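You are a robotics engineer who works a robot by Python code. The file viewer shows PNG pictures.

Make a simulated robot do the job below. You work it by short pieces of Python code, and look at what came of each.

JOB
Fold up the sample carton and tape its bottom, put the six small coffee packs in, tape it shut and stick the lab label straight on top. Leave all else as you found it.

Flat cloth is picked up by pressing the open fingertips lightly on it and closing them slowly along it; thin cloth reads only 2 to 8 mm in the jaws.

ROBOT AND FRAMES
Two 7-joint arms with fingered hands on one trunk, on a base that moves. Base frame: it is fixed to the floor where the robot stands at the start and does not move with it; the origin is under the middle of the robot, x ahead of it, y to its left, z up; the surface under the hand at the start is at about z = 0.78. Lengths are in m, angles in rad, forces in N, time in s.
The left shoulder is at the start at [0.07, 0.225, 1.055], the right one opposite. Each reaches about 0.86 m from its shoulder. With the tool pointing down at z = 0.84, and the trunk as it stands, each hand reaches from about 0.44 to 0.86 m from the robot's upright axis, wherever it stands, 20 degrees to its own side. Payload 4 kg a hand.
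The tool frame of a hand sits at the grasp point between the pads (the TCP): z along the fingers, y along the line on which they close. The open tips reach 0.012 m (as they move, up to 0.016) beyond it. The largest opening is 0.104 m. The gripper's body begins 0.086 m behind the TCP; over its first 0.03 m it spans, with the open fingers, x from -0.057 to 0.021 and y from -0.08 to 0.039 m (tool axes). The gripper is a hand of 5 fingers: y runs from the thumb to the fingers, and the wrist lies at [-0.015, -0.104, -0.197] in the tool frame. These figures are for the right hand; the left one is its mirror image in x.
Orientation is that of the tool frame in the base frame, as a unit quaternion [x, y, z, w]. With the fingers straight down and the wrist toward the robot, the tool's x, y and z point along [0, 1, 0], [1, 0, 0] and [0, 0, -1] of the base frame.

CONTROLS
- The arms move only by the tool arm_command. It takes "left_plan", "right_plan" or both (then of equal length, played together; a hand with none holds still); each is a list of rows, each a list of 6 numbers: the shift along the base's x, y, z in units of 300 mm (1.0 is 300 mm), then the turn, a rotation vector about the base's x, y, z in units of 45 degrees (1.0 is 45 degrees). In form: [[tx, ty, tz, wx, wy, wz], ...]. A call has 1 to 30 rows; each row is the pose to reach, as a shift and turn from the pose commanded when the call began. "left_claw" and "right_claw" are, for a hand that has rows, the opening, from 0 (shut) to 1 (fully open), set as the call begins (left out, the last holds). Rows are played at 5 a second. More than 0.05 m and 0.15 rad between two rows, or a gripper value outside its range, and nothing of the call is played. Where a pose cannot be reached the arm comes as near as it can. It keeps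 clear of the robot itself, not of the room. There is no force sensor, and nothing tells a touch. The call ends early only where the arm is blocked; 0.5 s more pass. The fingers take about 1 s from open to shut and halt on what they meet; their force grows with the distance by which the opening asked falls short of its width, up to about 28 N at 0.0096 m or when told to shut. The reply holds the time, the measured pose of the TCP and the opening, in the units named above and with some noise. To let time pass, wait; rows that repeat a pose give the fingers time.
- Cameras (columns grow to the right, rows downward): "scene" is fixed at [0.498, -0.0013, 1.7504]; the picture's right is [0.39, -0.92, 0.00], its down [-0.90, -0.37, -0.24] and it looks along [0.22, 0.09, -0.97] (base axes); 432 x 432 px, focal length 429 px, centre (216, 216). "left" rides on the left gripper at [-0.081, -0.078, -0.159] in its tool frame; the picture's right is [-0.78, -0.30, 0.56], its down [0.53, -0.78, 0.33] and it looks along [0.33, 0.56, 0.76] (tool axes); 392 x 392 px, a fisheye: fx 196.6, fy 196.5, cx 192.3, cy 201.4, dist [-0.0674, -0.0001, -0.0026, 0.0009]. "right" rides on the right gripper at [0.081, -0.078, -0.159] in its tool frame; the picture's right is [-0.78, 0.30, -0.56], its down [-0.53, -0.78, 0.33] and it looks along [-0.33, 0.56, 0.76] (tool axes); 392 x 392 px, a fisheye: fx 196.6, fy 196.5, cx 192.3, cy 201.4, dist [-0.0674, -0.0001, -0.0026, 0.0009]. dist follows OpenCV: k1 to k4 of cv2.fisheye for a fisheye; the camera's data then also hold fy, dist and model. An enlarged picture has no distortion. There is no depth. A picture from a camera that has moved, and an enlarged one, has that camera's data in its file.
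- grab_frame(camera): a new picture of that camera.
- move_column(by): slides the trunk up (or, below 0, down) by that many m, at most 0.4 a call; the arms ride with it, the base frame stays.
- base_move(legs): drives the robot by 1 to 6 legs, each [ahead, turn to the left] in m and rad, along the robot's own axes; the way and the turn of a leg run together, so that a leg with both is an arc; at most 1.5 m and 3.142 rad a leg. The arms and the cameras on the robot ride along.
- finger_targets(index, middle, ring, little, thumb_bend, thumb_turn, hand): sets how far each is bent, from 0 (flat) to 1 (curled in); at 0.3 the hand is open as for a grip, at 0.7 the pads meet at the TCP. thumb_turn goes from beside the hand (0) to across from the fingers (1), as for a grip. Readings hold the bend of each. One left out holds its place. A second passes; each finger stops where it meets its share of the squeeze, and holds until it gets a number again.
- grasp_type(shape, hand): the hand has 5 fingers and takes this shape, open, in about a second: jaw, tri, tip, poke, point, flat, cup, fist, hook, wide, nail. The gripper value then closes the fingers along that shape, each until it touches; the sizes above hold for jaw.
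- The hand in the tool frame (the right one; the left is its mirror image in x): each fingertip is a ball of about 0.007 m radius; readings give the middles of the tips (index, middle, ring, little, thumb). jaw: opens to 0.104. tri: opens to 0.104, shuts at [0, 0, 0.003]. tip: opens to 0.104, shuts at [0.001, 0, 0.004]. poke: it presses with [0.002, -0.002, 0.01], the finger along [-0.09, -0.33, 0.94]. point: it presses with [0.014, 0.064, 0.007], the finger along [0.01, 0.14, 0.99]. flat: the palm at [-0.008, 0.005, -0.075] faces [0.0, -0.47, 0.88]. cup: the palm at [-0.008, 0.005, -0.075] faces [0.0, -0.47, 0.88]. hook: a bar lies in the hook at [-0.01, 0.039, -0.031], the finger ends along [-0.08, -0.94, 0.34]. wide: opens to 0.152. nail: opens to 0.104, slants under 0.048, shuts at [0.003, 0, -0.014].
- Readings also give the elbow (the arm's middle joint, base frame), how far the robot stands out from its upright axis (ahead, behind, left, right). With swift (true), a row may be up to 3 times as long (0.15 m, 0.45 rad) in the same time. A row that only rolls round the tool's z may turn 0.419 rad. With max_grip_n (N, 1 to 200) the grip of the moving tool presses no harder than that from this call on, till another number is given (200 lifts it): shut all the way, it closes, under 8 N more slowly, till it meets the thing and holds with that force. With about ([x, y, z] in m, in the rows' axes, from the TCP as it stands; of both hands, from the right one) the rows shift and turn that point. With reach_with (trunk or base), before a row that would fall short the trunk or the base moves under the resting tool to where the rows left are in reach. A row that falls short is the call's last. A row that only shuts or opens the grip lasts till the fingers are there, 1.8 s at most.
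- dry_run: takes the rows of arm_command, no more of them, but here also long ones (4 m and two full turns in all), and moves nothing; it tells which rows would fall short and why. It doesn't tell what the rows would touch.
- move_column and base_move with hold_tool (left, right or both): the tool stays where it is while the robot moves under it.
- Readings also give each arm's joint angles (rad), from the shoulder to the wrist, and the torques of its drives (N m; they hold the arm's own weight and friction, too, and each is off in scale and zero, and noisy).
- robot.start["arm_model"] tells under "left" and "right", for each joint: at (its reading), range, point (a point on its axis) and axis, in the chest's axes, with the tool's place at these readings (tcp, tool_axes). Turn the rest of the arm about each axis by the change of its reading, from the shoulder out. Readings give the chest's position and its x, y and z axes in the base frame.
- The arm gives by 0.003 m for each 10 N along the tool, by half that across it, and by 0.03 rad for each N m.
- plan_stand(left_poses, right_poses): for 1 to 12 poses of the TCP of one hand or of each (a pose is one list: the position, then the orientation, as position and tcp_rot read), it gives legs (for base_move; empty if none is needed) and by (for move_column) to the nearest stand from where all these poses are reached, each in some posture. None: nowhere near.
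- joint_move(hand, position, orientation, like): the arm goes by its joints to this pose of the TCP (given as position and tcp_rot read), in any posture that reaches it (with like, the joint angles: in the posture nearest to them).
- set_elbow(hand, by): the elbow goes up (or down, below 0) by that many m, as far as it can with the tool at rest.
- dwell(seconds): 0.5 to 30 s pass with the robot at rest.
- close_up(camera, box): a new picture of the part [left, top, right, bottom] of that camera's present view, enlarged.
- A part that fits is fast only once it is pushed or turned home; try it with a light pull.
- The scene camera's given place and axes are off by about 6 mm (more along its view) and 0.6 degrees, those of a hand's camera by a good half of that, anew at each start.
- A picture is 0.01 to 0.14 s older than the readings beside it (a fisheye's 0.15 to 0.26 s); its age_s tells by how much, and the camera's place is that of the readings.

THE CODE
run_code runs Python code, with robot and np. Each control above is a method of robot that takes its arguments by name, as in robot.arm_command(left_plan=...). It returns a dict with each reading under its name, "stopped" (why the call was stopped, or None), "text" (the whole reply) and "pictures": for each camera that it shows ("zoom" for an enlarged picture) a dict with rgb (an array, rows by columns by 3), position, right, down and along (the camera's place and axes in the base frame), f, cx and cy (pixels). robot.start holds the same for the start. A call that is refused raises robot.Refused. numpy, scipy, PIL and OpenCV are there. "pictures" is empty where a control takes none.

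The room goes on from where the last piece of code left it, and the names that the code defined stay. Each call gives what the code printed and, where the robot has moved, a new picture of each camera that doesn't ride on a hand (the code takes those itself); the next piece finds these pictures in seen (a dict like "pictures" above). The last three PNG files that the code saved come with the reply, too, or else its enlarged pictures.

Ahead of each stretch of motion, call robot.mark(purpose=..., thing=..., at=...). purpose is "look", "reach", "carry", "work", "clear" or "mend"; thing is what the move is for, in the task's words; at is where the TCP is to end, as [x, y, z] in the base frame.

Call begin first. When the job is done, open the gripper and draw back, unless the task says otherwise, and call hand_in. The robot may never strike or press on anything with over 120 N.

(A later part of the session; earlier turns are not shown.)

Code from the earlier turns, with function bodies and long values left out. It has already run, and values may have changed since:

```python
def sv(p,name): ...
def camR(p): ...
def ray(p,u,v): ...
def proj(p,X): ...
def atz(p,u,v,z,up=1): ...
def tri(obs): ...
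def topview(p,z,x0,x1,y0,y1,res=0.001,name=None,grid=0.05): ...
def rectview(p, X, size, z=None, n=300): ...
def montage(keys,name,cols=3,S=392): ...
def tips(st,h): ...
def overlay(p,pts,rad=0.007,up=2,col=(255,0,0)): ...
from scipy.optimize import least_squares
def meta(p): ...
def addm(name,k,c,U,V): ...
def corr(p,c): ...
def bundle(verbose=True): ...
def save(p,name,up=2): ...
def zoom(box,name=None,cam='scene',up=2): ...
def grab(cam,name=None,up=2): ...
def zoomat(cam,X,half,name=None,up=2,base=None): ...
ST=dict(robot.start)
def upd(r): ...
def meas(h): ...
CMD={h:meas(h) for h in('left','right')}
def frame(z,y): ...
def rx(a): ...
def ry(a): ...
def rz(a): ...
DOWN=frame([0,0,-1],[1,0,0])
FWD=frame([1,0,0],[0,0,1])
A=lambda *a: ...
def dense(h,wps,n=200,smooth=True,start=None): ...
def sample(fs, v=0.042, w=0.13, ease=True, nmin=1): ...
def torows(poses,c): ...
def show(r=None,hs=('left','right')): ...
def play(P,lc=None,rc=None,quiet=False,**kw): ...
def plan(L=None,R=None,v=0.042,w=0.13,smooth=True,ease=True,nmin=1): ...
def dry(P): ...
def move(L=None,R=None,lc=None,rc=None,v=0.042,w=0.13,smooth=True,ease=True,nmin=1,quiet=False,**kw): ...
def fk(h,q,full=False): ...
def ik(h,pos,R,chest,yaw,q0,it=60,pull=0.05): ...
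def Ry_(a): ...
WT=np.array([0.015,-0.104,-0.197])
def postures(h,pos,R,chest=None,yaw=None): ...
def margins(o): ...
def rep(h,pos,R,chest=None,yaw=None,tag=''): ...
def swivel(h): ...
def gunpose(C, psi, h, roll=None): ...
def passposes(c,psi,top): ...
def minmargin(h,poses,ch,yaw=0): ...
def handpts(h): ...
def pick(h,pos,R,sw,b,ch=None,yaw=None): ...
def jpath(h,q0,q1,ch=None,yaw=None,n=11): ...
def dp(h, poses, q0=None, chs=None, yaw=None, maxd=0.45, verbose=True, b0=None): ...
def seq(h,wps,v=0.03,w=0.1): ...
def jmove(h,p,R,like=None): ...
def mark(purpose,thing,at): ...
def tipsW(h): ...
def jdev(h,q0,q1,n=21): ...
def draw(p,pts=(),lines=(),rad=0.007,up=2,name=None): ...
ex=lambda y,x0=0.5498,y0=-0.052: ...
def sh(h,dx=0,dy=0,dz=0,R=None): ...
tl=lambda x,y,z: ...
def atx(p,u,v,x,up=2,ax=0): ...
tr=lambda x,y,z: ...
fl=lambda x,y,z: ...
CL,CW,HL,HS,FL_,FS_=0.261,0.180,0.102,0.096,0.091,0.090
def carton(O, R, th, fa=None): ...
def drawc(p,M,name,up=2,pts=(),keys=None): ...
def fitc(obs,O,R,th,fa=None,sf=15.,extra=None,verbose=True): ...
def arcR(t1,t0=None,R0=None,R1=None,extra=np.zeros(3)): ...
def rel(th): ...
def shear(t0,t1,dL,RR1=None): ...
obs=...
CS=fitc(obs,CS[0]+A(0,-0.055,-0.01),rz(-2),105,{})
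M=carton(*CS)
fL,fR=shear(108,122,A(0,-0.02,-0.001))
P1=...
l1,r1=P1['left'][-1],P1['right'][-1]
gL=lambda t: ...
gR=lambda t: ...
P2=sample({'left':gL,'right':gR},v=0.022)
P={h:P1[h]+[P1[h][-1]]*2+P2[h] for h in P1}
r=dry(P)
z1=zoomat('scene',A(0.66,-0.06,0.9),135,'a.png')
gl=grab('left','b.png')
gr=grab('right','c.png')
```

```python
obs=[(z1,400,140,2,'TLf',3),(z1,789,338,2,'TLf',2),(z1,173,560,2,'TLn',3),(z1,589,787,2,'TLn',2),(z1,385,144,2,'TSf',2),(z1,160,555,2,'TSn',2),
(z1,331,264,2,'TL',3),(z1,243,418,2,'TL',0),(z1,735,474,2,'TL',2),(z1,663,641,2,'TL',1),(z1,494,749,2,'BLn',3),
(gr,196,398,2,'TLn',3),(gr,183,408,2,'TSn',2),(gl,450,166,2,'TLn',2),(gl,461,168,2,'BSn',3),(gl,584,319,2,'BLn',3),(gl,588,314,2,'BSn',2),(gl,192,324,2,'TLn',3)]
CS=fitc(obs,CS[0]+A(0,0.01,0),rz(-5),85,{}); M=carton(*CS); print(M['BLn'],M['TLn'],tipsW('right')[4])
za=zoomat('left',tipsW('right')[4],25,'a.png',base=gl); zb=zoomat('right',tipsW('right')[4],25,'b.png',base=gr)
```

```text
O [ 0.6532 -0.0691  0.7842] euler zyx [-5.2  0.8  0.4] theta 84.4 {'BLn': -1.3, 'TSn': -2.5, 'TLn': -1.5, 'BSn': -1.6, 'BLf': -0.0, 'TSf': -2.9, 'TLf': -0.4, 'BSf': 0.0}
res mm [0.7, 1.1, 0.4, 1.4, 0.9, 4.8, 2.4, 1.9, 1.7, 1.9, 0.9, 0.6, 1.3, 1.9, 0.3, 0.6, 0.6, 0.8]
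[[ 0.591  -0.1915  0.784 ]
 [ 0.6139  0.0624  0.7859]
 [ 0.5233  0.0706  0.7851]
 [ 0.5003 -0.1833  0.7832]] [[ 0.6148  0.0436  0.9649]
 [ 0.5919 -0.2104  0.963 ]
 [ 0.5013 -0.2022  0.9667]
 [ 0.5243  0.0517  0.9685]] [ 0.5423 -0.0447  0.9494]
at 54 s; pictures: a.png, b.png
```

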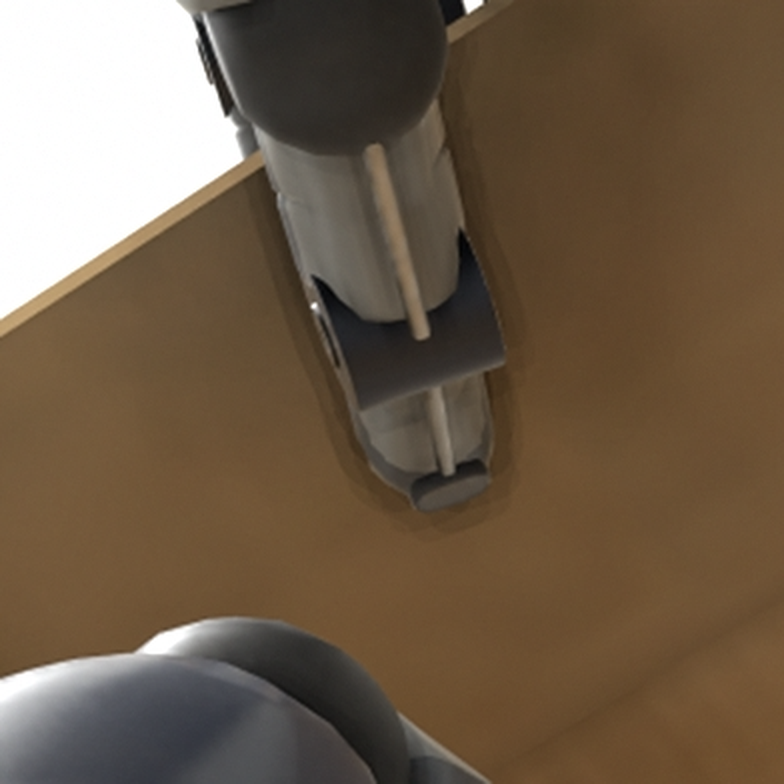

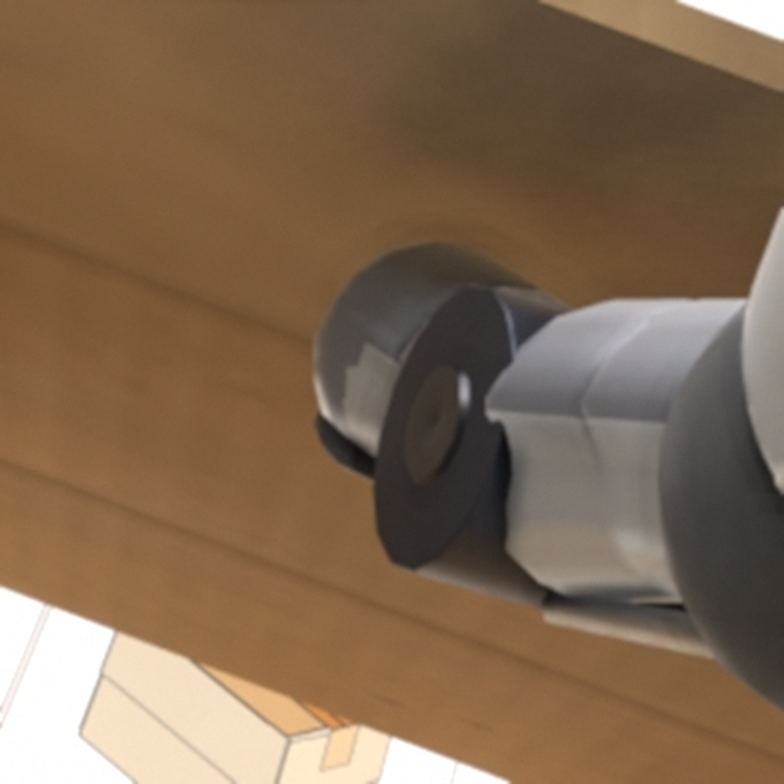

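```python
Rbox0=rz(-5.2); a0=Rbox0.apply([1,0,0]); u0=Rbox0.apply([0,1,0])
C0=A(0.6532,-0.0691,0.7842+0.09)   # middle of the squared sleeve
pL0,RL0=CMD['left']
RR0=rz(12)*FWD
pR0=C0+Rbox0.apply([-0.116,-0.075,0.09+0.008])
def standup(Cend,beta,n=24,lift=0.025):
    out={'left':[],'right':[]}; boxes=[]
    gL=(Rbox0.inv().apply(pL0-C0),Rbox0.inv()*RL0); gR=(Rbox0.inv().apply(pR0-C0),Rbox0.inv()*RR0)
    for t in np.linspace(0,1,n+1):
        al=90*t; s=np.clip((t-0.15)/0.85,0,1); s=s*s*(3-2*s)
        Rb=rz(-5.2+(beta+5.2)*s)*ry(al)
        hgt=0.142*np.sin(np.radians(al))+0.09*np.cos(np.radians(al))
        c=C0+(Cend-C0)*t; c[2]=0.784+hgt+lift*np.sin(np.pi*min(1,t*1.0))**0.7*(t<1)+0.004*t
        out['left'].append((c+Rb.apply(gL[0]),Rb*gL[1])); out['right'].append((c+Rb.apply(gR[0]),Rb*gR[1])); boxes.append((c,Rb))
    return out,boxes
for beta in(-45,-72):
  for ch in(A(0,0,1.054),A(0.08,0,1.12)):
    S,bx=standup(A(0.69,-0.14,0),beta); print('beta',beta,ch)
    for h in S: dp(h,S[h],chs=ch,yaw=0,b0=0)
```

```text
beta -45 [0.    0.    1.054]
left margin 0.27
   0 72 [ 0.76  0.19 -1.78  1.35 -1.53 -1.53  2.17]
   4 64 [ 0.83  0.29 -1.63  1.86 -1.17 -1.39  1.75]
   8 60 [ 0.91  0.33 -1.39  2.16 -0.63 -1.34  1.41]
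   12 60 [ 1.07  0.4  -1.1   2.23  0.08 -1.28  1.16]
   16 44 [ 1.11  0.28 -0.71  2.    0.69 -1.36  0.66]
   20 44 [ 1.34  0.19 -0.69  1.58  1.06 -1.47  0.39]
   24 44 [ 1.52 -0.01 -0.72  1.07  1.13 -1.6   0.17]
right margin 0.19
   0 92 [ 1.13  0.92 -1.75  2.18 -1.28 -1.41  2.04]
   4 92 [ 1.46  1.01 -1.67  2.32 -0.64 -1.23  1.92]
   8 92 [ 1.75  0.96 -1.6   2.23  0.01 -1.21  1.75]
   12 92 [ 1.9   0.82 -1.54  2.02  0.47 -1.36  1.61]
   16 92 [ 1.97  0.69 -1.53  1.75  0.76 -1.49  1.57]
   20 92 [ 1.98  0.64 -1.57  1.49  0.98 -1.53  1.57]
   24 92 [ 1.93  0.63 -1.63  1.26  1.2  -1.44  1.49]
beta -45 [0.08 0.   1.12]
left margin 0.09
   0 52 [ 0.47  0.18 -1.67  1.26 -1.82 -1.55  2.2 ]
   4 52 [ 0.6   0.28 -1.71  1.83 -1.41 -1.47  1.77]
   8 52 [ 0.7   0.33 -1.57  2.22 -0.94 -1.43  1.44]
   12 52 [ 0.8   0.38 -1.21  2.42 -0.24 -1.38  1.14]
   16 52 [ 0.99  0.41 -0.89  2.31  0.53 -1.37  0.89]
   20 52 [ 1.2   0.34 -0.82  1.97  1.01 -1.42  0.64]
   24 52 [ 1.34  0.16 -0.86  1.57  1.16 -1.57  0.47]
right margin -0.02
   0 96 [ 1.01  0.9  -1.98  2.23 -1.53 -1.65  1.99]
   4 96 [ 1.33  1.05 -1.9   2.5  -0.94 -1.46  1.93]
   8 96 [ 1.7   1.03 -1.79  2.52 -0.21 -1.44  1.86]
   12 96 [ 1.89  0.91 -1.67  2.36  0.36 -1.54  1.8 ]
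   16 96 [ 1.96  0.83 -1.63  2.13  0.71 -1.62  1.81]
   20 96 [ 1.99  0.82 -1.67  1.93  0.96 -1.59  1.83]
   24 96 [ 1.95  0.86 -1.74  1.73  1.16 -1.44  1.77]
beta -72 [0.    0.    1.054]
out of reach at 24 0.644
right margin 0.19
   0 112 [ 1.54  0.79 -2.25  2.18 -1.14 -1.71  2.15]
   4 112 [ 1.96  0.89 -2.24  2.32 -0.59 -1.42  2.2 ]
   8 112 [ 2.2   0.82 -2.11  2.25  0.07 -1.31  2.06]
   12 112 [ 2.22  0.65 -1.92  2.01  0.6  -1.5   1.91]
   16 112 [ 2.21  0.5  -1.85  1.7   0.93 -1.7   1.92]
   20 112 [ 2.2   0.46 -1.88  1.48  1.17 -1.78  2.02]
   24 112 [ 2.18  0.55 -1.99  1.42  1.38 -1.64  2.09]
beta -72 [0.08 0.   1.12]
left margin 0.08
   0 52 [ 0.47  0.18 -1.67  1.26 -1.82 -1.55  2.2 ]
   4 40 [ 0.43  0.29 -1.53  1.83 -1.53 -1.3   1.75]
   8 40 [ 0.48  0.38 -1.35  2.25 -0.97 -1.16  1.33]
   12 40 [ 0.53  0.44 -0.83  2.43  0.08 -1.06  0.76]
   16 40 [ 0.83  0.45 -0.56  2.12  1.04 -1.2   0.28]
   20 40 [ 1.15  0.3  -0.62  1.62  1.4  -1.46 -0.08]
   24 40 [ 1.35  0.07 -0.68  1.19  1.34 -1.68 -0.24]
right margin -0.03
   0 104 [ 1.17  0.84 -2.18  2.23 -1.47 -1.77  2.  ]
   4 104 [ 1.55  0.99 -2.14  2.5  -0.91 -1.57  2.01]
   8 104 [ 1.89  0.92 -2.    2.53 -0.16 -1.59  1.98]
   12 104 [ 2.    0.74 -1.77  2.34  0.45 -1.81  1.97]
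   16 104 [ 2.04  0.62 -1.7   2.08  0.83 -1.97  2.08]
   20 104 [ 2.06  0.62 -1.74  1.91  1.1  -1.98  2.26]
   24 104 [ 2.07  0.76 -1.87  1.86  1.26 -1.76  2.35]
at 54 s; pictures: none, as the robot has not moved
```

```python
mark('reach','sample carton (upper long flap)',A(0.531,-0.14,0.967))
move(R=[(A(0.531,-0.14,0.967),rz(10)*FWD)],v=0.035,quiet=True)
play({'right':[CMD['right']]*4},rc=0)
print(tipsW('right'),ST['right_bend'])
z1=zoomat('scene',A(0.66,-0.06,0.9),135,'a.png')
```

```text
right [ 0.5323 -0.1404  0.9675] err mm [ 1.3 -0.4  0.5] deg [ 0.  -0.  -0.1] grip 0.0004 q [0.41, 0.81, -0.93, 2.173, -1.485, -0.96, 1.927] elb [0.1769, -0.451, 0.8421]
t 58.2 chest [0.0016, -0.0006, 1.0554] base [0.0014, -0.0007, 0.001] stopped None
[[ 0.5339 -0.1332  0.9722]
 [ 0.5375 -0.1505  0.9724]
 [ 0.5369 -0.1675  0.9738]
 [ 0.5274 -0.1845  0.9723]
 [ 0.535  -0.1402  0.9609]] [0.71, 0.71, 0.71, 0.71, 0.69, 1.0]
at 58 s; pictures: scene, a.png
```

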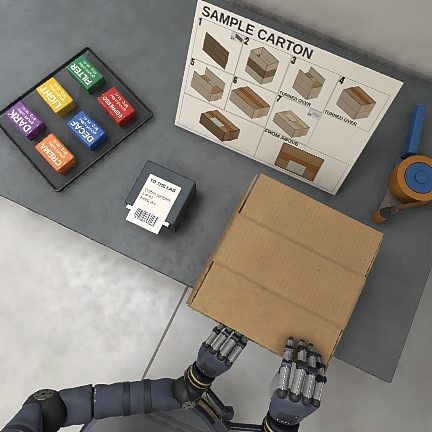

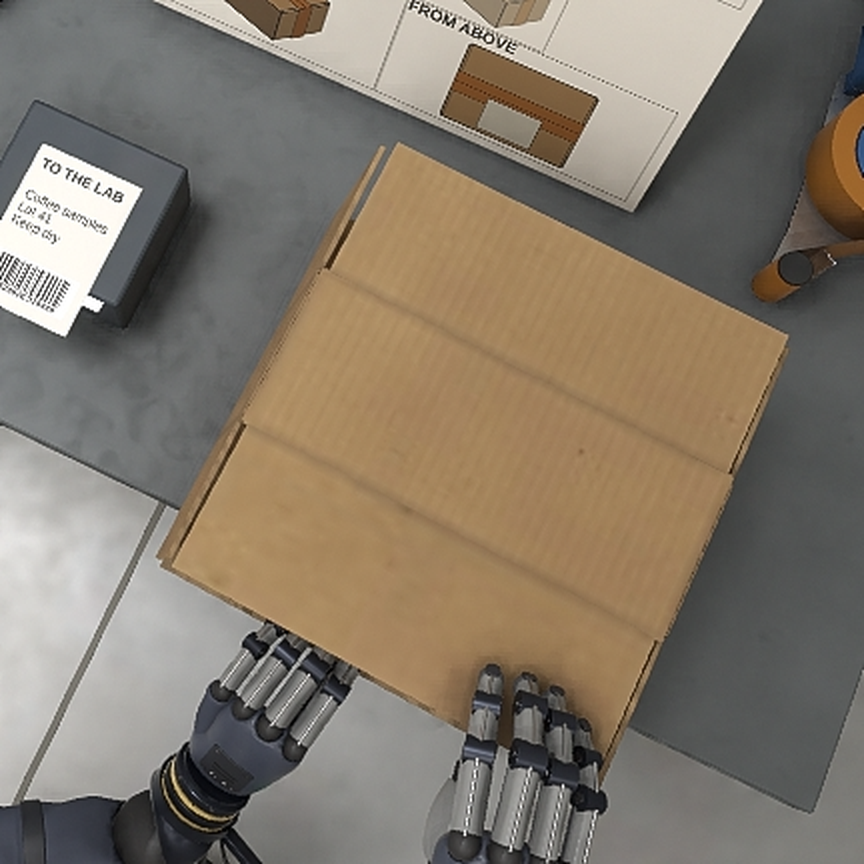

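```python
uu=Rbox0.apply([0,1,0])
l0,r0=CMD['left'],CMD['right']
def st_(th,dy): return (l0[0]+uu*dy,l0[1]),(r0[0]+uu*dy+rel(th)-rel(84.4),r0[1])
mark('work','sample carton (crease it past square)',st_(90,0)[1][0])
P1=sample({'left':lambda t:st_(84.4+45*t,-0.03*t)[0],'right':lambda t:st_(84.4+45*t,-0.03*t)[1]},v=0.025)
P2=sample({'left':lambda t:st_(129.4-39.4*t,-0.03*(1-t))[0],'right':lambda t:st_(129.4-39.4*t,-0.03*(1-t))[1]},v=0.028)
P={h:P1[h]+[P1[h][-1]]*2+P2[h] for h in P1}
r=dry(P)
if 'every row' in r['text']:
    play(P)
    gl=grab('left','b.png'); gr=grab('right','c.png'); z1=zoomat('scene',A(0.66,-0.06,0.9),135,'a.png')
```

```text
14 rows: every row is in reach
left fingertips at the last pose, as now bent (base frame): [[0.531, -0.076, 0.791], [0.536, -0.061, 0.791], [0.538, -0.043, 0.791], [0.53, -0.026, 0.791], [0.529, -0.071, 0.778]]
right fingertips at the last pose, as now bent (base frame): [[0.534, -0.115, 0.973], [0.538, -0.133, 0.973], [0.537, -0.149, 0.974], [0.527, -0.167, 0.973], [0.535, -0.122, 0.961]]
left [ 0.5301 -0.0722  0.7745] err mm [-0.2 -2.9  1. ] deg [0.3 0.1 0.2] grip 0.0101 q [0.386, 0.166, -1.222, 1.353, -2.021, -1.15, 2.244] elb [0.2012, 0.2601, 0.752]
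right [ 0.5328 -0.123   0.9679] err mm [ 0.2 -0.5  0. ] deg [-0.3 -0.1  0. ] grip 0.0001 q [0.421, 0.75, -0.944, 2.164, -1.48, -0.949, 1.871] elb [0.1853, -0.4363, 0.8293]
t 61.4 chest [0.0015, -0.0007, 1.0553] base [0.0014, -0.0007, 0.001] stopped None
at 61 s; pictures: scene, b.png, c.png, a.png
```

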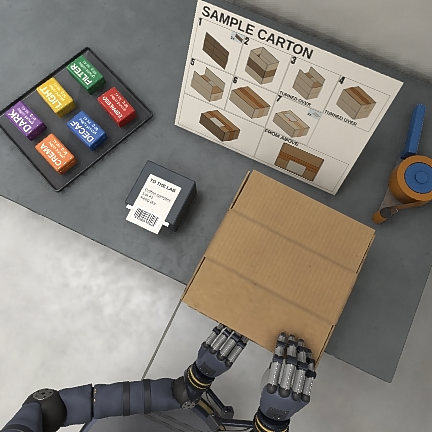

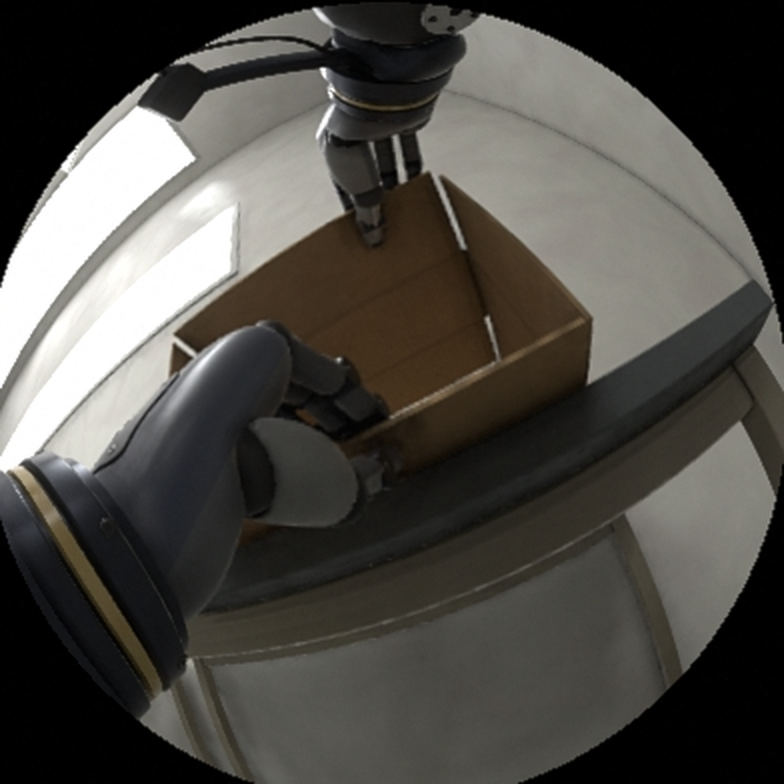

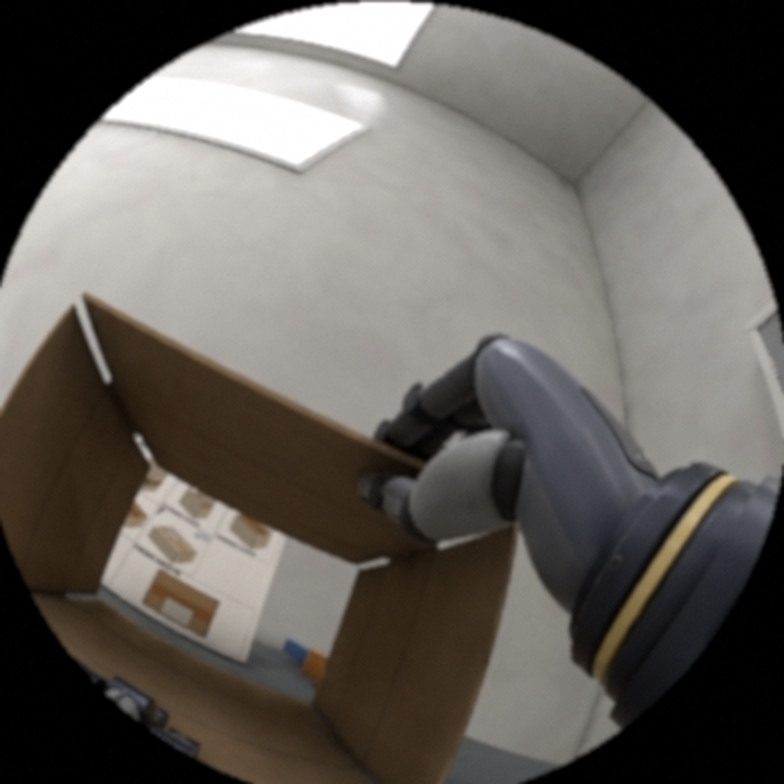

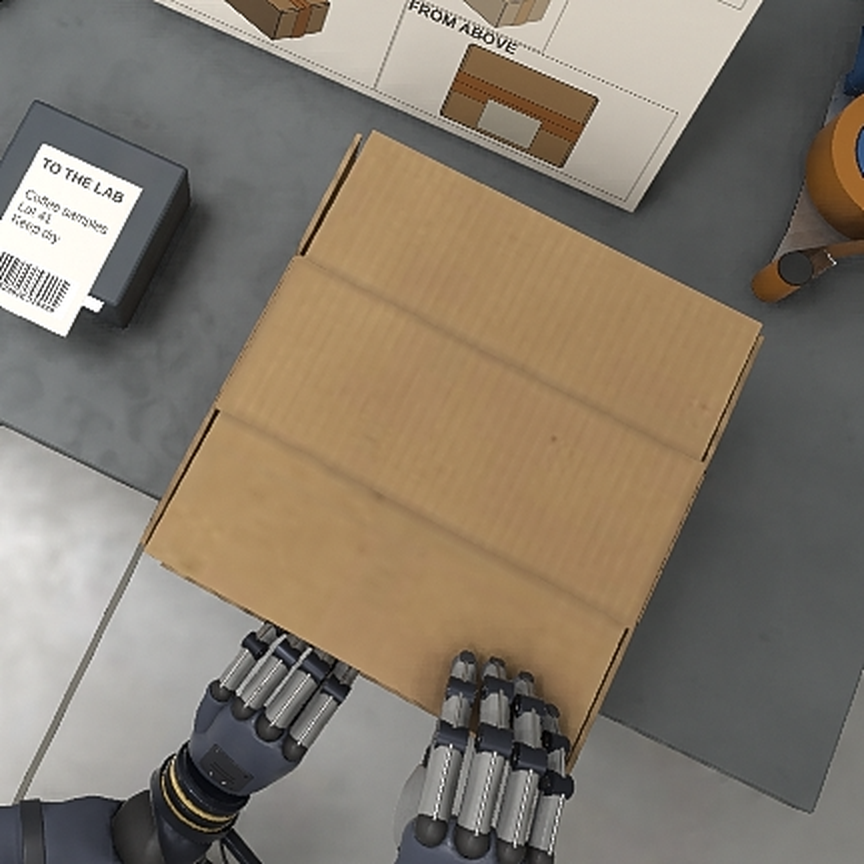

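```python
obs=[(z1,373,130,2,'TLf',3),(z1,762,323,2,'TLf',2),(z1,146,551,2,'TLn',3),(z1,359,134,2,'TSf',2),(z1,142,544,2,'TSn',2),
(z1,301,255,2,'TL',3),(z1,214,407,2,'TL',0),(z1,705,461,2,'TL',2),(z1,634,629,2,'TL',1),
(gr,85,294,2,'TLn',3),(gr,76,304,2,'TSn',2),(gl,430,172,2,'TLn',2),(gl,440,174,2,'BSn',3),(gl,586,320,2,'BLn',3),(gl,591,318,2,'BSn',2),(gl,174,334,2,'TLn',3)]
CS=fitc(obs,CS[0],rz(-5),90,{}); M=carton(*CS)
yaw0=CS[1].as_euler('ZYX',degrees=True)[0]; Rbox0=rz(yaw0); C0=(M['BL'].mean(0)+M['TL'].mean(0))/2; print(C0,yaw0)
pL0,RL0=CMD['left']; pR0,RR0=CMD['right']
def standup(Cend,beta,n=24,lift=0.02):
    out={'left':[],'right':[]}; boxes=[]
    gL=(Rbox0.inv().apply(pL0-C0),Rbox0.inv()*RL0); gR=(Rbox0.inv().apply(pR0-C0),Rbox0.inv()*RR0)
    for t in np.linspace(0,1,n+1):
        al=90*t; s=np.clip((t-0.2)/0.8,0,1); s=s*s*(3-2*s)
        Rb=rz(yaw0+(beta-yaw0)*s)*ry(al)
        hgt=0.142*np.sin(np.radians(al))+0.09*np.cos(np.radians(al))
        c=C0+(Cend-C0)*(1-(1-t)**2); c[2]=C0[2]-0.09+hgt+lift*np.sin(np.pi*t)+0.008*t
        out['left'].append((c+Rb.apply(gL[0]),Rb*gL[1])); out['right'].append((c+Rb.apply(gR[0]),Rb*gR[1])); boxes.append((c,Rb))
    return out,boxes
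S,bx=standup(A(0.695,-0.135,0),-70)
for ch in(A(0,0,1.054),A(0,0,1.13),A(0,0,1.18),A(0.03,0,1.054),A(0.03,0,1.13),A(0.03,0,1.18)):
    print(ch,[round(dp(h,S[h],chs=ch,yaw=0,b0=0,verbose=False)[0],2) for h in S],[round(postures('left',*S['left'][k],ch,0)[1],3) for k in(0,-1)])
r=dry({h:S[h][1:] for h in S})
```

```text
O [ 0.655  -0.0713  0.7862] euler zyx [-4.9 -0.6  0.1] theta 90.3 {'BLn': 0.1, 'TSn': 0.3, 'TLn': -2.0, 'BSn': -0.6, 'BLf': 0.0, 'TSf': -2.0, 'TLf': 0.8, 'BSf': 0.0}
res mm [0.4, 0.0, 1.2, 1.5, 1.3, 1.4, 1.5, 1.2, 1.9, 2.5, 1.2, 2.1, 0.8, 0.5, 0.9, 3.0]
[ 0.654  -0.0708  0.8762] -4.933479008381888
[0.    0.    1.054] [-9, np.float64(0.22)] [np.float64(0.524), np.float64(0.645)]
[0.   0.   1.13] [np.float64(0.38), np.float64(0.29)] [np.float64(0.582), np.float64(0.626)]
[0.   0.   1.18] [np.float64(0.33), np.float64(0.34)] [np.float64(0.622), np.float64(0.618)]
[0.03  0.    1.054] [np.float64(0.23), np.float64(0.12)] [np.float64(0.509), np.float64(0.617)]
[0.03 0.   1.13] [np.float64(0.28), np.float64(0.19)] [np.float64(0.568), np.float64(0.597)]
[0.03 0.   1.18] [np.float64(0.34), np.float64(0.24)] [np.float64(0.61), np.float64(0.589)]
24 rows: every row is in reach
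left fingertips at the last pose, as now bent (base frame): [[0.652, -0.061, 1.057], [0.667, -0.056, 1.054], [0.682, -0.051, 1.053], [0.699, -0.045, 1.063], [0.652, -0.048, 1.061]]
right fingertips at the last pose, as now bent (base frame): [[0.675, -0.245, 1.051], [0.661, -0.25, 1.047], [0.644, -0.256, 1.046], [0.628, -0.262, 1.054], [0.666, -0.236, 1.051]]
at 61 s; pictures: scene
```

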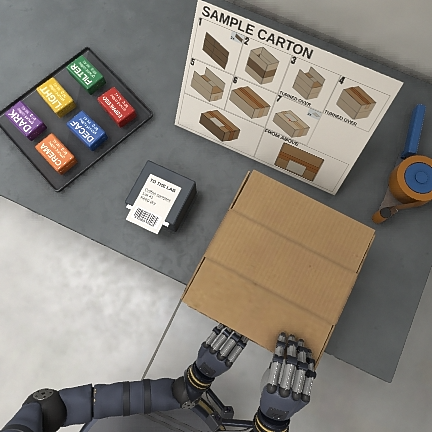

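```python
S,bx=standup(A(0.695,-0.135,0),-70,n=240)
fs={h:(lambda t,h=h:S[h][int(round(t*240))]) for h in S}
P=sample(fs,v=0.03,w=0.1)
mark('carry','sample carton (stand it up)',P['right'][-1][0])
r=dry(P)
if 'every row' in r['text']:
    play(P,reach_with='trunk')
    gl=grab('left','b.png'); gr=grab('right','c.png'); z1=zoomat('scene',A(0.69,-0.13,0.95),140,'a.png')
```

```text
23 rows: every row is in reach
left fingertips at the last pose, as now bent (base frame): [[0.652, -0.061, 1.057], [0.667, -0.056, 1.054], [0.682, -0.051, 1.053], [0.699, -0.045, 1.063], [0.652, -0.048, 1.061]]
right fingertips at the last pose, as now bent (base frame): [[0.675, -0.245, 1.051], [0.661, -0.25, 1.047], [0.644, -0.256, 1.046], [0.628, -0.262, 1.054], [0.666, -0.236, 1.051]]
left [ 0.6493 -0.0399  1.0597] err mm [-2.   1.8  0.2] deg [-0.7 -0.5 -0.5] grip 0.01 q [1.855, -0.19, -0.883, 0.115, 1.592, -1.606, -0.75] elb [0.3767, 0.1498, 1.1546]
right [ 0.6688 -0.2423  1.0526] err mm [ 0.7  0.1 -0.1] deg [-0.2 -0.2 -0. ] grip 0.0001 q [1.822, 0.503, -1.389, 1.285, 0.965, -1.927, 1.868] elb [0.3573, -0.366, 1.1318]
t 66.6 chest [0.0006, 0.0004, 1.0535] base [0.0014, -0.0007, 0.001] stopped None
at 67 s; pictures: scene, b.png, c.png, a.png
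```

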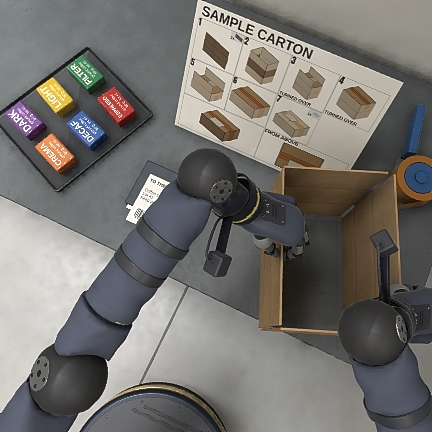

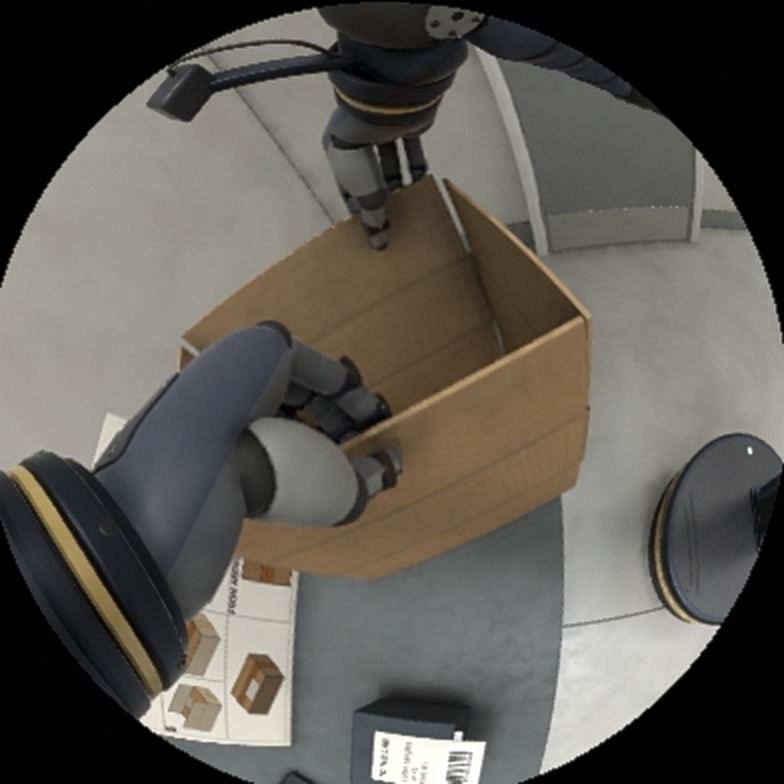

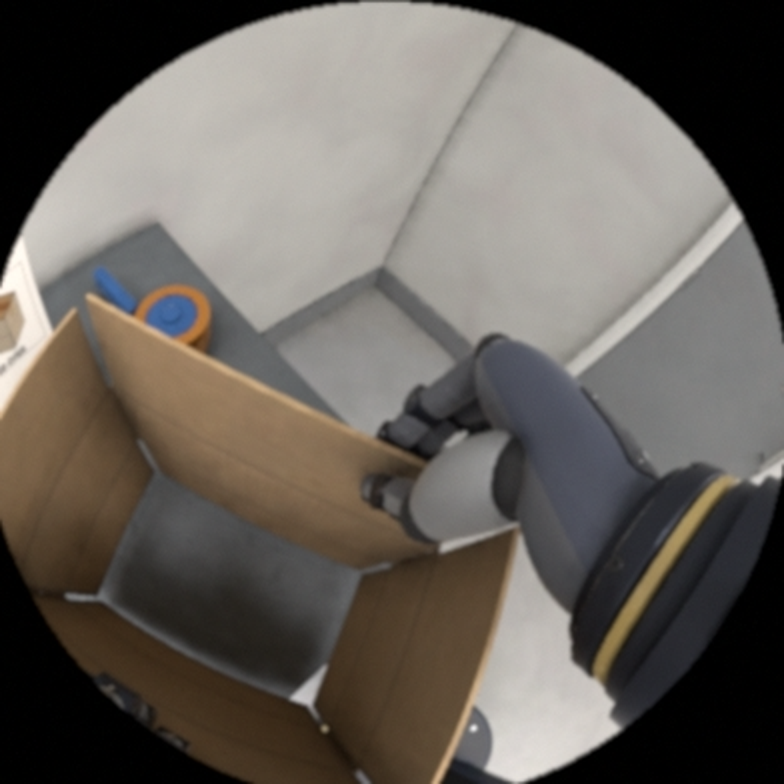

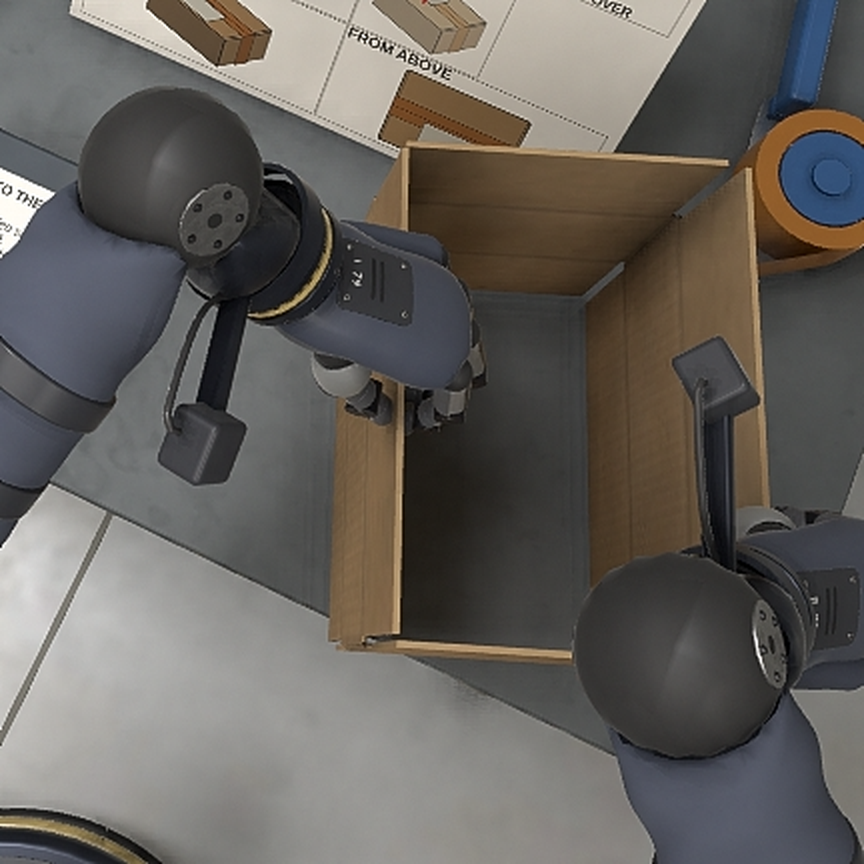

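```python
obs=[(z1,404,147,2,'BLn',2),(z1,396,634,2,'BLn',3),(z1,748,168,2,'TLn',3),(z1,728,162,2,'TSn',2),(z1,330,640,2,'BLf',3),
(gl,584,318,2,'BLn',3),(gl,576,487,2,'BLf',3),(gl,183,334,2,'TLn',3),(gl,434,176,2,'TLn',2),(gl,444,178,2,'BSn',3),
(gr,88,295,2,'TLn',3),(gr,76,311,2,'TSn',2),(gr,160,474,2,'TLf',3),(gr,361,571,2,'TLf',2),(gr,100,597,2,'TSf',3),(gr,312,706,2,'BSf',2)]
c,Rb=bx[-1]
CS=fitc(obs,c-Rb.apply([0,0,0.09]),Rb,90,{},sf=3); M=carton(*CS); print(M['BLf'],M['TLf'])
drawc(z1,M,'a.png')
# room: floor corner, skirting
print(atz(gr,380,291,0,2),atz(gr,460,360,0,2),atz(gr,280,343,0,2),atz(gr,157,223,0.782,2),atz(gl,545,256,0,2),atz(gl,697,243,0,2))
```

```text
O [ 0.6632 -0.0474  0.9366] euler zyx [ 158.2   89.2 -131.3] theta 89.9 {'BLn': 0.6, 'TSn': -0.9, 'TLn': -3.6, 'BSn': -1.0, 'BLf': -1.3, 'TSf': 0.2, 'TLf': -0.1, 'BSf': -0.4}
res mm [0.6, 1.0, 0.8, 0.6, 3.1, 0.4, 4.3, 0.7, 2.2, 0.4, 0.9, 1.0, 1.4, 2.2, 1.0, 1.1]
[[ 0.5424 -0.0897  0.887 ]
 [ 0.7828 -0.0047  0.8843]
 [ 0.7809 -0.0023  0.7933]
 [ 0.5405 -0.0873  0.796 ]] [[ 0.8425 -0.1744  0.8826]
 [ 0.6021 -0.2594  0.8853]
 [ 0.601  -0.2592  0.7943]
 [ 0.8414 -0.1742  0.7916]]
[ 1.1848 -1.4557  0.    ] [ 0.6918 -1.4535  0.    ] [ 1.246  -0.8793  0.    ] [ 1.2617 -0.4185  0.782 ] [ 0.3596 -1.2885  0.    ] [-0.4931 -1.2425  0.    ]
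at 67 s; pictures: a.png
```

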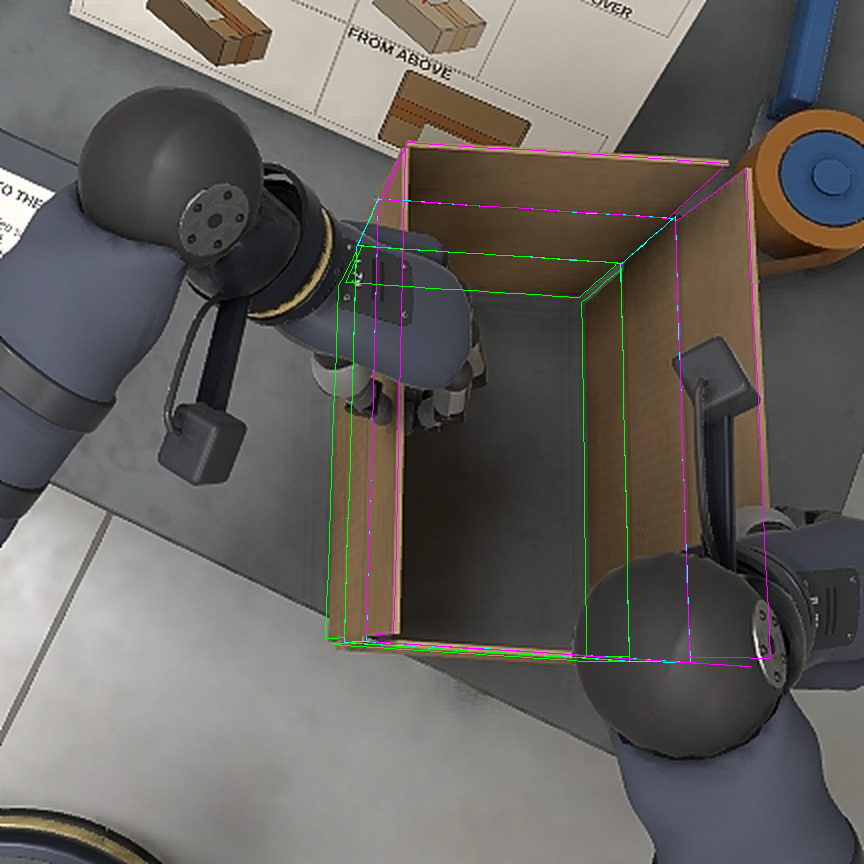

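```python
mark('carry','sample carton (set it down)',CMD['right'][0]+A(0,0,-0.0115))
move(L=[sh('left',0,0,-0.0115)],R=[sh('right',0,0,-0.0115)],v=0.005)
mark('clear','sample carton',CMD['right'][0]+A(-0.03,0,0.07))
P={h:[CMD[h]]*3 for h in CMD}
P2=plan(L=[sh('left',-0.003,-0.002,0.035),sh('left',-0.04,0.02,0.075)],R=[sh('right',0,0,0.035),sh('right',-0.02,0,0.075)],v=0.025)
P={h:P[h]+P2[h] for h in P}
r=dry(P)
if 'every row' in r['text']: play(P,lc=0.5,rc=0.5)
z1=zoomat('scene',A(0.69,-0.13,0.95),140,'a.png')
```

```text
left [ 0.6497 -0.0407  1.0476] err mm [-1.6  1.  -0.4] deg [-0.7 -0.4 -0.4] grip 0.0101 q [1.773, -0.103, -0.955, 0.335, 1.646, -1.576, -0.648] elb [0.3877, 0.1762, 1.1309]
right [ 0.6682 -0.2432  1.0412] err mm [ 0.1 -0.8  0. ] deg [-0.1 -0.1  0.3] grip 0.0001 q [1.826, 0.517, -1.445, 1.309, 0.997, -1.892, 1.904] elb [0.3557, -0.3699, 1.1339]
t 67.7 chest [-0.0006, -0.0014, 1.0553] base [0.0014, -0.0007, 0.001] stopped None
9 rows: left hand would fall short: row 5 (row 5: the arm is stretched; short by 0.007 m and 0.0 rad; another posture of the arm reaches the last pose; with reach_with the robot looks for a place from which the rows are in reach)
left fingertips at the last pose, as now bent (base frame): [[0.609, -0.039, 1.121], [0.625, -0.034, 1.118], [0.64, -0.028, 1.117], [0.658, -0.023, 1.126], [0.61, -0.026, 1.123]]
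right fingertips at the last pose, as now bent (base frame): [[0.655, -0.245, 1.115], [0.641, -0.25, 1.111], [0.625, -0.256, 1.109], [0.607, -0.262, 1.117], [0.646, -0.236, 1.114]]
at 68 s; pictures: scene, a.png
```

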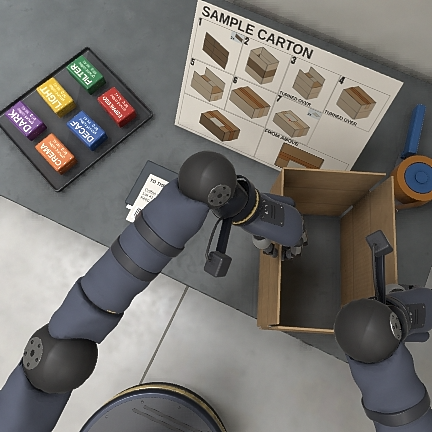

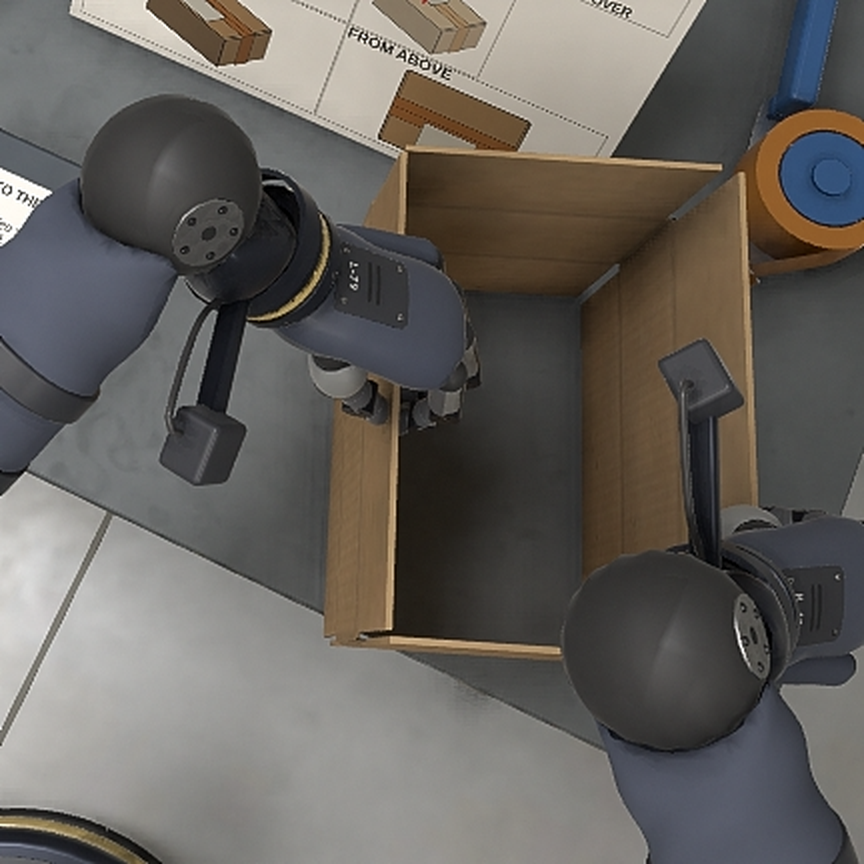

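```python
def hand_spheres(h,w=0.0,gun=False):
    yt=w/2+0.007; C=[]
    def cap(a,b,r,n=4):
        for t in np.linspace(0,1,n): C.append([*(np.array(a)*(1-t)+np.array(b)*t),r])
    ym=0.032+0.45*w*0.7
    for x,dz in((0.006,0),(-0.011,0),(-0.028,-0.004),(-0.043,-0.016)):
        cap((x,yt,0.003+dz),(x*1.15+0.003,ym,-0.036+dz),0.0095); cap((x*1.15+0.003,ym,-0.036+dz),(x*1.15+0.004,0.026,-0.078+dz*0.6),0.011)
    cap((0.0,0.018,-0.088),(-0.005,-0.04,-0.135),0.024); cap((-0.035,0.012,-0.094),(-0.028,-0.04,-0.135),0.023)
    cap((0,-yt,0.002),(0.002,-0.036-w*0.2,-0.052),0.011); cap((0.002,-0.036-w*0.2,-0.062),(0,-0.036,-0.10),0.021,3)
    cap((-0.015,-0.058,-0.138),(-0.015,-0.104,-0.197),0.043)
    cap((0.088,-0.088,-0.172),(0.088,-0.088,-0.172),0.027,1); cap((0.03,-0.08,-0.165),(0.07,-0.085,-0.17),0.012,3)
    if gun:
        cap((0.03,0,-0.012),(-0.09,0,-0.012),0.02,6)
        for a in np.linspace(0,2*np.pi,10)[:-1]: C.append([0.0806+0.028*np.cos(a),-0.0334+0.028*np.sin(a),-0.012,0.031])
        cap((0.185,0.027,-0.033),(0.185,0.027,0.009),0.013); cap((0.13,0.01,0.012),(0.17,0.02,0.012),0.012)
    C=np.array(C)
    if h=='left': C[:,0]*=-1
    return C
def body(h,p,R,w=0.0,gun=False,el=None):
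    C=hand_spheres(h,w,gun).copy(); C[:,:3]=R.apply(C[:,:3])+p
    if el is not None:
        wr=p+R.apply(WT*(A(-1,1,1) if h=='right' else 1))
        C=np.vstack([C]+[[*(wr*(1-t)+np.array(el)*t),0.05] for t in np.linspace(0,1,7)])
    return C
def gap(Ca,Cb): return (np.linalg.norm(Ca[:,None,:3]-Cb[None,:,:3],axis=2)-Ca[:,None,3]-Cb[None,:,3]).min()
cB=A(0.692,-0.132,0); bet=-70.5; nB=rz(bet).apply([1,0,0]); uB=rz(bet).apply([0,1,0]); Z=A(0,0,1)
gun_pick=(A(1.062,-0.262,0.80),rz(95.5)*DOWN)
res=[]
for H in(55,65,75,85):
  for bx_ in(0.35,0.42,0.5,0.58,0.66):
    for by_ in(-0.62,-0.68,-0.74,-0.8):
      if np.hypot(max(0.58-bx_,0),by_+0.36)<0.32: continue
      for cz in(1.1,1.2,1.3):
        ch=A(bx_,by_,cz); y=np.radians(H)
        mt=minmargin('right',passposes(cB,bet+180,0.975),ch,y)
        if mt.max()<0.2: continue
        mp=minmargin('right',[gun_pick],A(bx_,by_,1.1),y)
        mf=minmargin('right',[(cB+uB*0.145+Z*1.045,rz(bet+180)*DOWN),(cB+uB*0.085+Z*0.94,rz(bet+180)*DOWN),(cB+nB*0.1+Z*1.05,rz(bet+180)*DOWN)],ch,y)
        ml=minmargin('left',[(cB-uB*0.145+Z*1.045,rz(bet+90)*DOWN),(cB-nB*0.1+Z*1.05,rz(bet+90)*DOWN),(cB-uB*0.05+Z*0.98,rz(bet+30)*DOWN)],ch,y)
        res.append((round(min(mt.max(),mp.max(),mf.max(),ml.max()),2),H,bx_,by_,cz,mt.round(2),mp.round(2),mf.round(2),ml.round(2)))
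res.sort(key=lambda r:-r[0])
for r in res[:14]: print(float(r[0]),*r[1:])
```

```text
0.45 85 0.58 -0.74 1.2 [0.46 0.2 ] [0.76 0.32] [0.5  0.16] [0.45 0.3 ]
0.44 75 0.5 -0.74 1.1 [0.42 0.57] [1.13 0.41] [0.75 0.14] [0.44 0.19]
0.41 65 0.35 -0.68 1.3 [0.23 0.41] [0.6 0.6] [0.68 0.25] [0.45 0.27]
0.41 65 0.42 -0.68 1.1 [0.31 0.41] [1.07 0.57] [0.74 0.2 ] [0.62 0.23]
0.41 65 0.5 -0.68 1.1 [0.41 0.41] [1.07 0.42] [0.68 0.14] [0.49 0.15]
0.38 55 0.42 -0.68 1.2 [0.26 0.46] [0.83 0.61] [0.47 0.16] [0.38 0.23]
0.38 75 0.5 -0.68 1.1 [0.38 0.38] [0.93 0.4 ] [0.53 0.11] [0.59 0.11]
0.37 65 0.42 -0.68 1.2 [0.24 0.37] [1.07 0.57] [0.65 0.27] [0.53 0.24]
0.37 65 0.5 -0.74 1.1 [0.28 0.37] [1.16 0.41] [0.46 0.17] [0.53 0.13]
0.37 65 0.5 -0.74 1.2 [0.29 0.37] [1.16 0.41] [0.55 0.19] [0.61 0.09]
0.37 85 0.58 -0.74 1.3 [ 0.4  -0.07] [0.76 0.32] [0.5  0.23] [0.37 0.34]
0.36 65 0.35 -0.68 1.1 [0.18 0.36] [0.6 0.6] [0.51 0.07] [0.49 0.24]
0.36 75 0.5 -0.68 1.2 [0.36 0.19] [0.93 0.4 ] [0.43 0.2 ] [0.54 0.11]
0.36 75 0.58 -0.68 1.3 [ 0.36 -0.1 ] [0.68 0.32] [0.43 0.34] [0.46 0.2 ]
at 68 s; pictures: none, as the robot has not moved
```

```python
for H,bx_,by_,cz in[(80,0.54,-0.74,1.2),(75,0.5,-0.74,1.15),(85,0.58,-0.74,1.2),(80,0.52,-0.70,1.2)]:
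    ch=A(bx_,by_,cz); y=np.radians(H); print('---',H,ch)
    for top in(0.975,0.885):
        pp=passposes(cB,bet+180,top)
        s=seq('right',[gun_pick,(A(1.05,-0.30,0.92),gun_pick[1]),(pp[0][0]+uB*0.06+Z*0.02+nB*0.02,pp[0][1])]+pp)
        b,out=dp('right',s,chs=ch,yaw=y,b0=0,verbose=(H==80 and bx_==0.54)); print(top,round(b,2))
        b,out=dp('right',seq('right',pp),chs=ch,yaw=y,verbose=(H==80 and bx_==0.54)); print(' pass only',round(b,2))
```

```text
--- 80 [ 0.54 -0.74  1.2 ]
right margin 0.31
   0 32 [ 0.29  0.58  0.12  1.43  0.81 -1.22 -0.47]
   8 32 [ 0.27  0.7   0.28  1.9   0.96 -1.44 -0.52]
   17 16 [ 0.55  0.5   0.24  1.78  1.14 -1.34 -1.41]
   25 16 [ 0.81  0.45  0.03  1.39  1.5  -1.3  -2.35]
   34 16 [ 0.84  0.25 -0.15  1.64  1.3  -1.34 -2.45]
   42 24 [ 0.8  -0.03 -0.63  1.97  0.67 -1.35 -2.09]
   51 28 [ 0.71  0.05 -0.74  1.96  0.67 -1.08 -1.93]
0.975 0.31
right margin 0.4
   0 108 [ 1.76  0.83 -2.01  1.41  0.29  0.62 -0.46]
   3 108 [ 1.94  0.82 -2.04  1.59  0.13  0.42 -0.28]
   7 116 [ 2.07  0.65 -2.13  1.85  0.75  0.06 -0.87]
   10 108 [ 1.91  0.53 -1.88  1.95  0.72 -0.31 -0.94]
   14 108 [ 1.85  0.22 -1.79  1.94  0.63 -0.67 -0.87]
   17 108 [ 1.75  0.1  -1.88  1.91  0.42 -0.74 -0.77]
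   21 96 [ 1.61  0.39 -1.71  1.96  0.35 -0.49 -0.67]
 pass only 0.4
right margin 0.11
   0 28 [ 0.29  0.54  0.17  1.43  0.77 -1.26 -0.51]
   8 28 [ 0.25  0.62  0.31  1.89  0.91 -1.45 -0.58]
   17 16 [ 0.42  0.45  0.27  1.75  1.14 -1.25 -1.55]
   25 16 [ 0.66  0.4   0.06  1.33  1.53 -1.26 -2.55]
   34 16 [ 0.66  0.24 -0.14  1.62  1.31 -1.26 -2.63]
   42 16 [ 0.54 -0.03 -0.61  1.95  0.58 -1.21 -2.29]
   51 16 [ 0.43 -0.   -0.68  1.9   0.64 -0.96 -2.23]
0.885 0.11
right margin 0.46
   0 112 [ 1.59  0.78 -2.04  1.33  0.46  0.67 -0.73]
   3 112 [ 1.79  0.79 -2.11  1.57  0.45  0.42 -0.73]
   7 104 [ 1.69  0.7  -1.92  1.84  0.76 -0.03 -1.18]
   10 92 [ 1.49  0.56 -1.68  1.93  0.58 -0.4  -1.15]
   14 92 [ 1.49  0.23 -1.72  1.92  0.39 -0.74 -1.01]
   17 92 [ 1.39  0.13 -1.82  1.83  0.21 -0.77 -0.93]
   21 84 [ 1.28  0.39 -1.64  1.9   0.17 -0.47 -0.81]
 pass only 0.46
--- 75 [ 0.5  -0.74  1.15]
0.975 0.28
 pass only 0.41
0.885 0.11
 pass only 0.48
--- 85 [ 0.58 -0.74  1.2 ]
0.975 0.42
 pass only 0.46
0.885 0.21
 pass only 0.46
--- 80 [ 0.52 -0.7   1.2 ]
0.975 0.36
 pass only 0.38
0.885 0.16
 pass only 0.4
at 68 s; pictures: none, as the robot has not moved
```

```python
def ride(fn,**kw):
    # base or trunk move; the commanded poses ride along
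    r=upd(fn(**kw))
    for h in CMD: CMD[h]=meas(h)
    show(); return r
play({h:[CMD[h]]*3 for h in CMD},lc=0.5,rc=0.5,quiet=True)
print(tipsW('left')[[0,4]],tipsW('right')[[0,4]])
ride(robot.move_column,by=0.146)
def drivesim(legs,p=None):
    x,y,t=ST['robot x, y, heading'] if p is None else p; pts=[]
    for a,w in legs:
        for i in range(40):
            x+=a/40*np.cos(t+w/80); y+=a/40*np.sin(t+w/80); t+=w/40; pts.append((x,y,t))
    return np.array(pts)
def legclear(pts): return np.hypot(np.maximum(0.585-pts[:,0],0),np.maximum(np.abs(pts[:,1]+0.35)-0.02,0)).min()
goal=A(0.53,-0.735,np.radians(80))
def f(v):
    legs=[[-0.08,v[0]],[v[1],np.radians(16)],[0,v[2]]]; return drivesim(legs)[-1]-goal
s=least_squares(f,[2.1,-0.9,-0.9]); v=s.x; legs=[[-0.08,v[0]],[v[1],np.radians(16)],[0,v[2]]]
print(legs,legclear(drivesim(legs)),drivesim(legs)[[39,59,79,119]])
z1=zoomat('scene',A(0.69,-0.13,0.95),140,'a.png')
```

```text
[[ 0.6549 -0.0746  1.0458]
 [ 0.6388 -0.0095  1.0443]] [[ 0.685  -0.2706  1.039 ]
 [ 0.6569 -0.2107  1.0386]]
left [ 0.6519 -0.0396  1.1923] err mm [0. 0. 0.] deg [0. 0. 0.] grip 0.052 q [1.77, -0.093, -0.983, 0.353, 1.669, -1.567, -0.634] elb [0.3874, 0.178, 1.2754]
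right [ 0.6694 -0.242   1.186 ] err mm [0. 0. 0.] deg [0. 0. 0.] grip 0.052 q [1.829, 0.517, -1.452, 1.309, 1.002, -1.888, 1.908] elb [0.3547, -0.3713, 1.2787]
t 72.0 chest [0.0001, 0.0003, 1.2018] base [0.0014, -0.0007, 0.001] stopped None
[[-0.08, np.float64(2.121979718301637)], [np.float64(-0.8817374373762616), np.float64(0.2792526803190927)], [0, np.float64(-1.0059689970252486)]] 0.2994403289299782 [[-0.0307 -0.0582  2.123 ]
 [ 0.226  -0.4162  2.2626]
 [ 0.53   -0.735   2.4022]
 [ 0.53   -0.735   1.3963]]
at 72 s; pictures: scene, a.png
```

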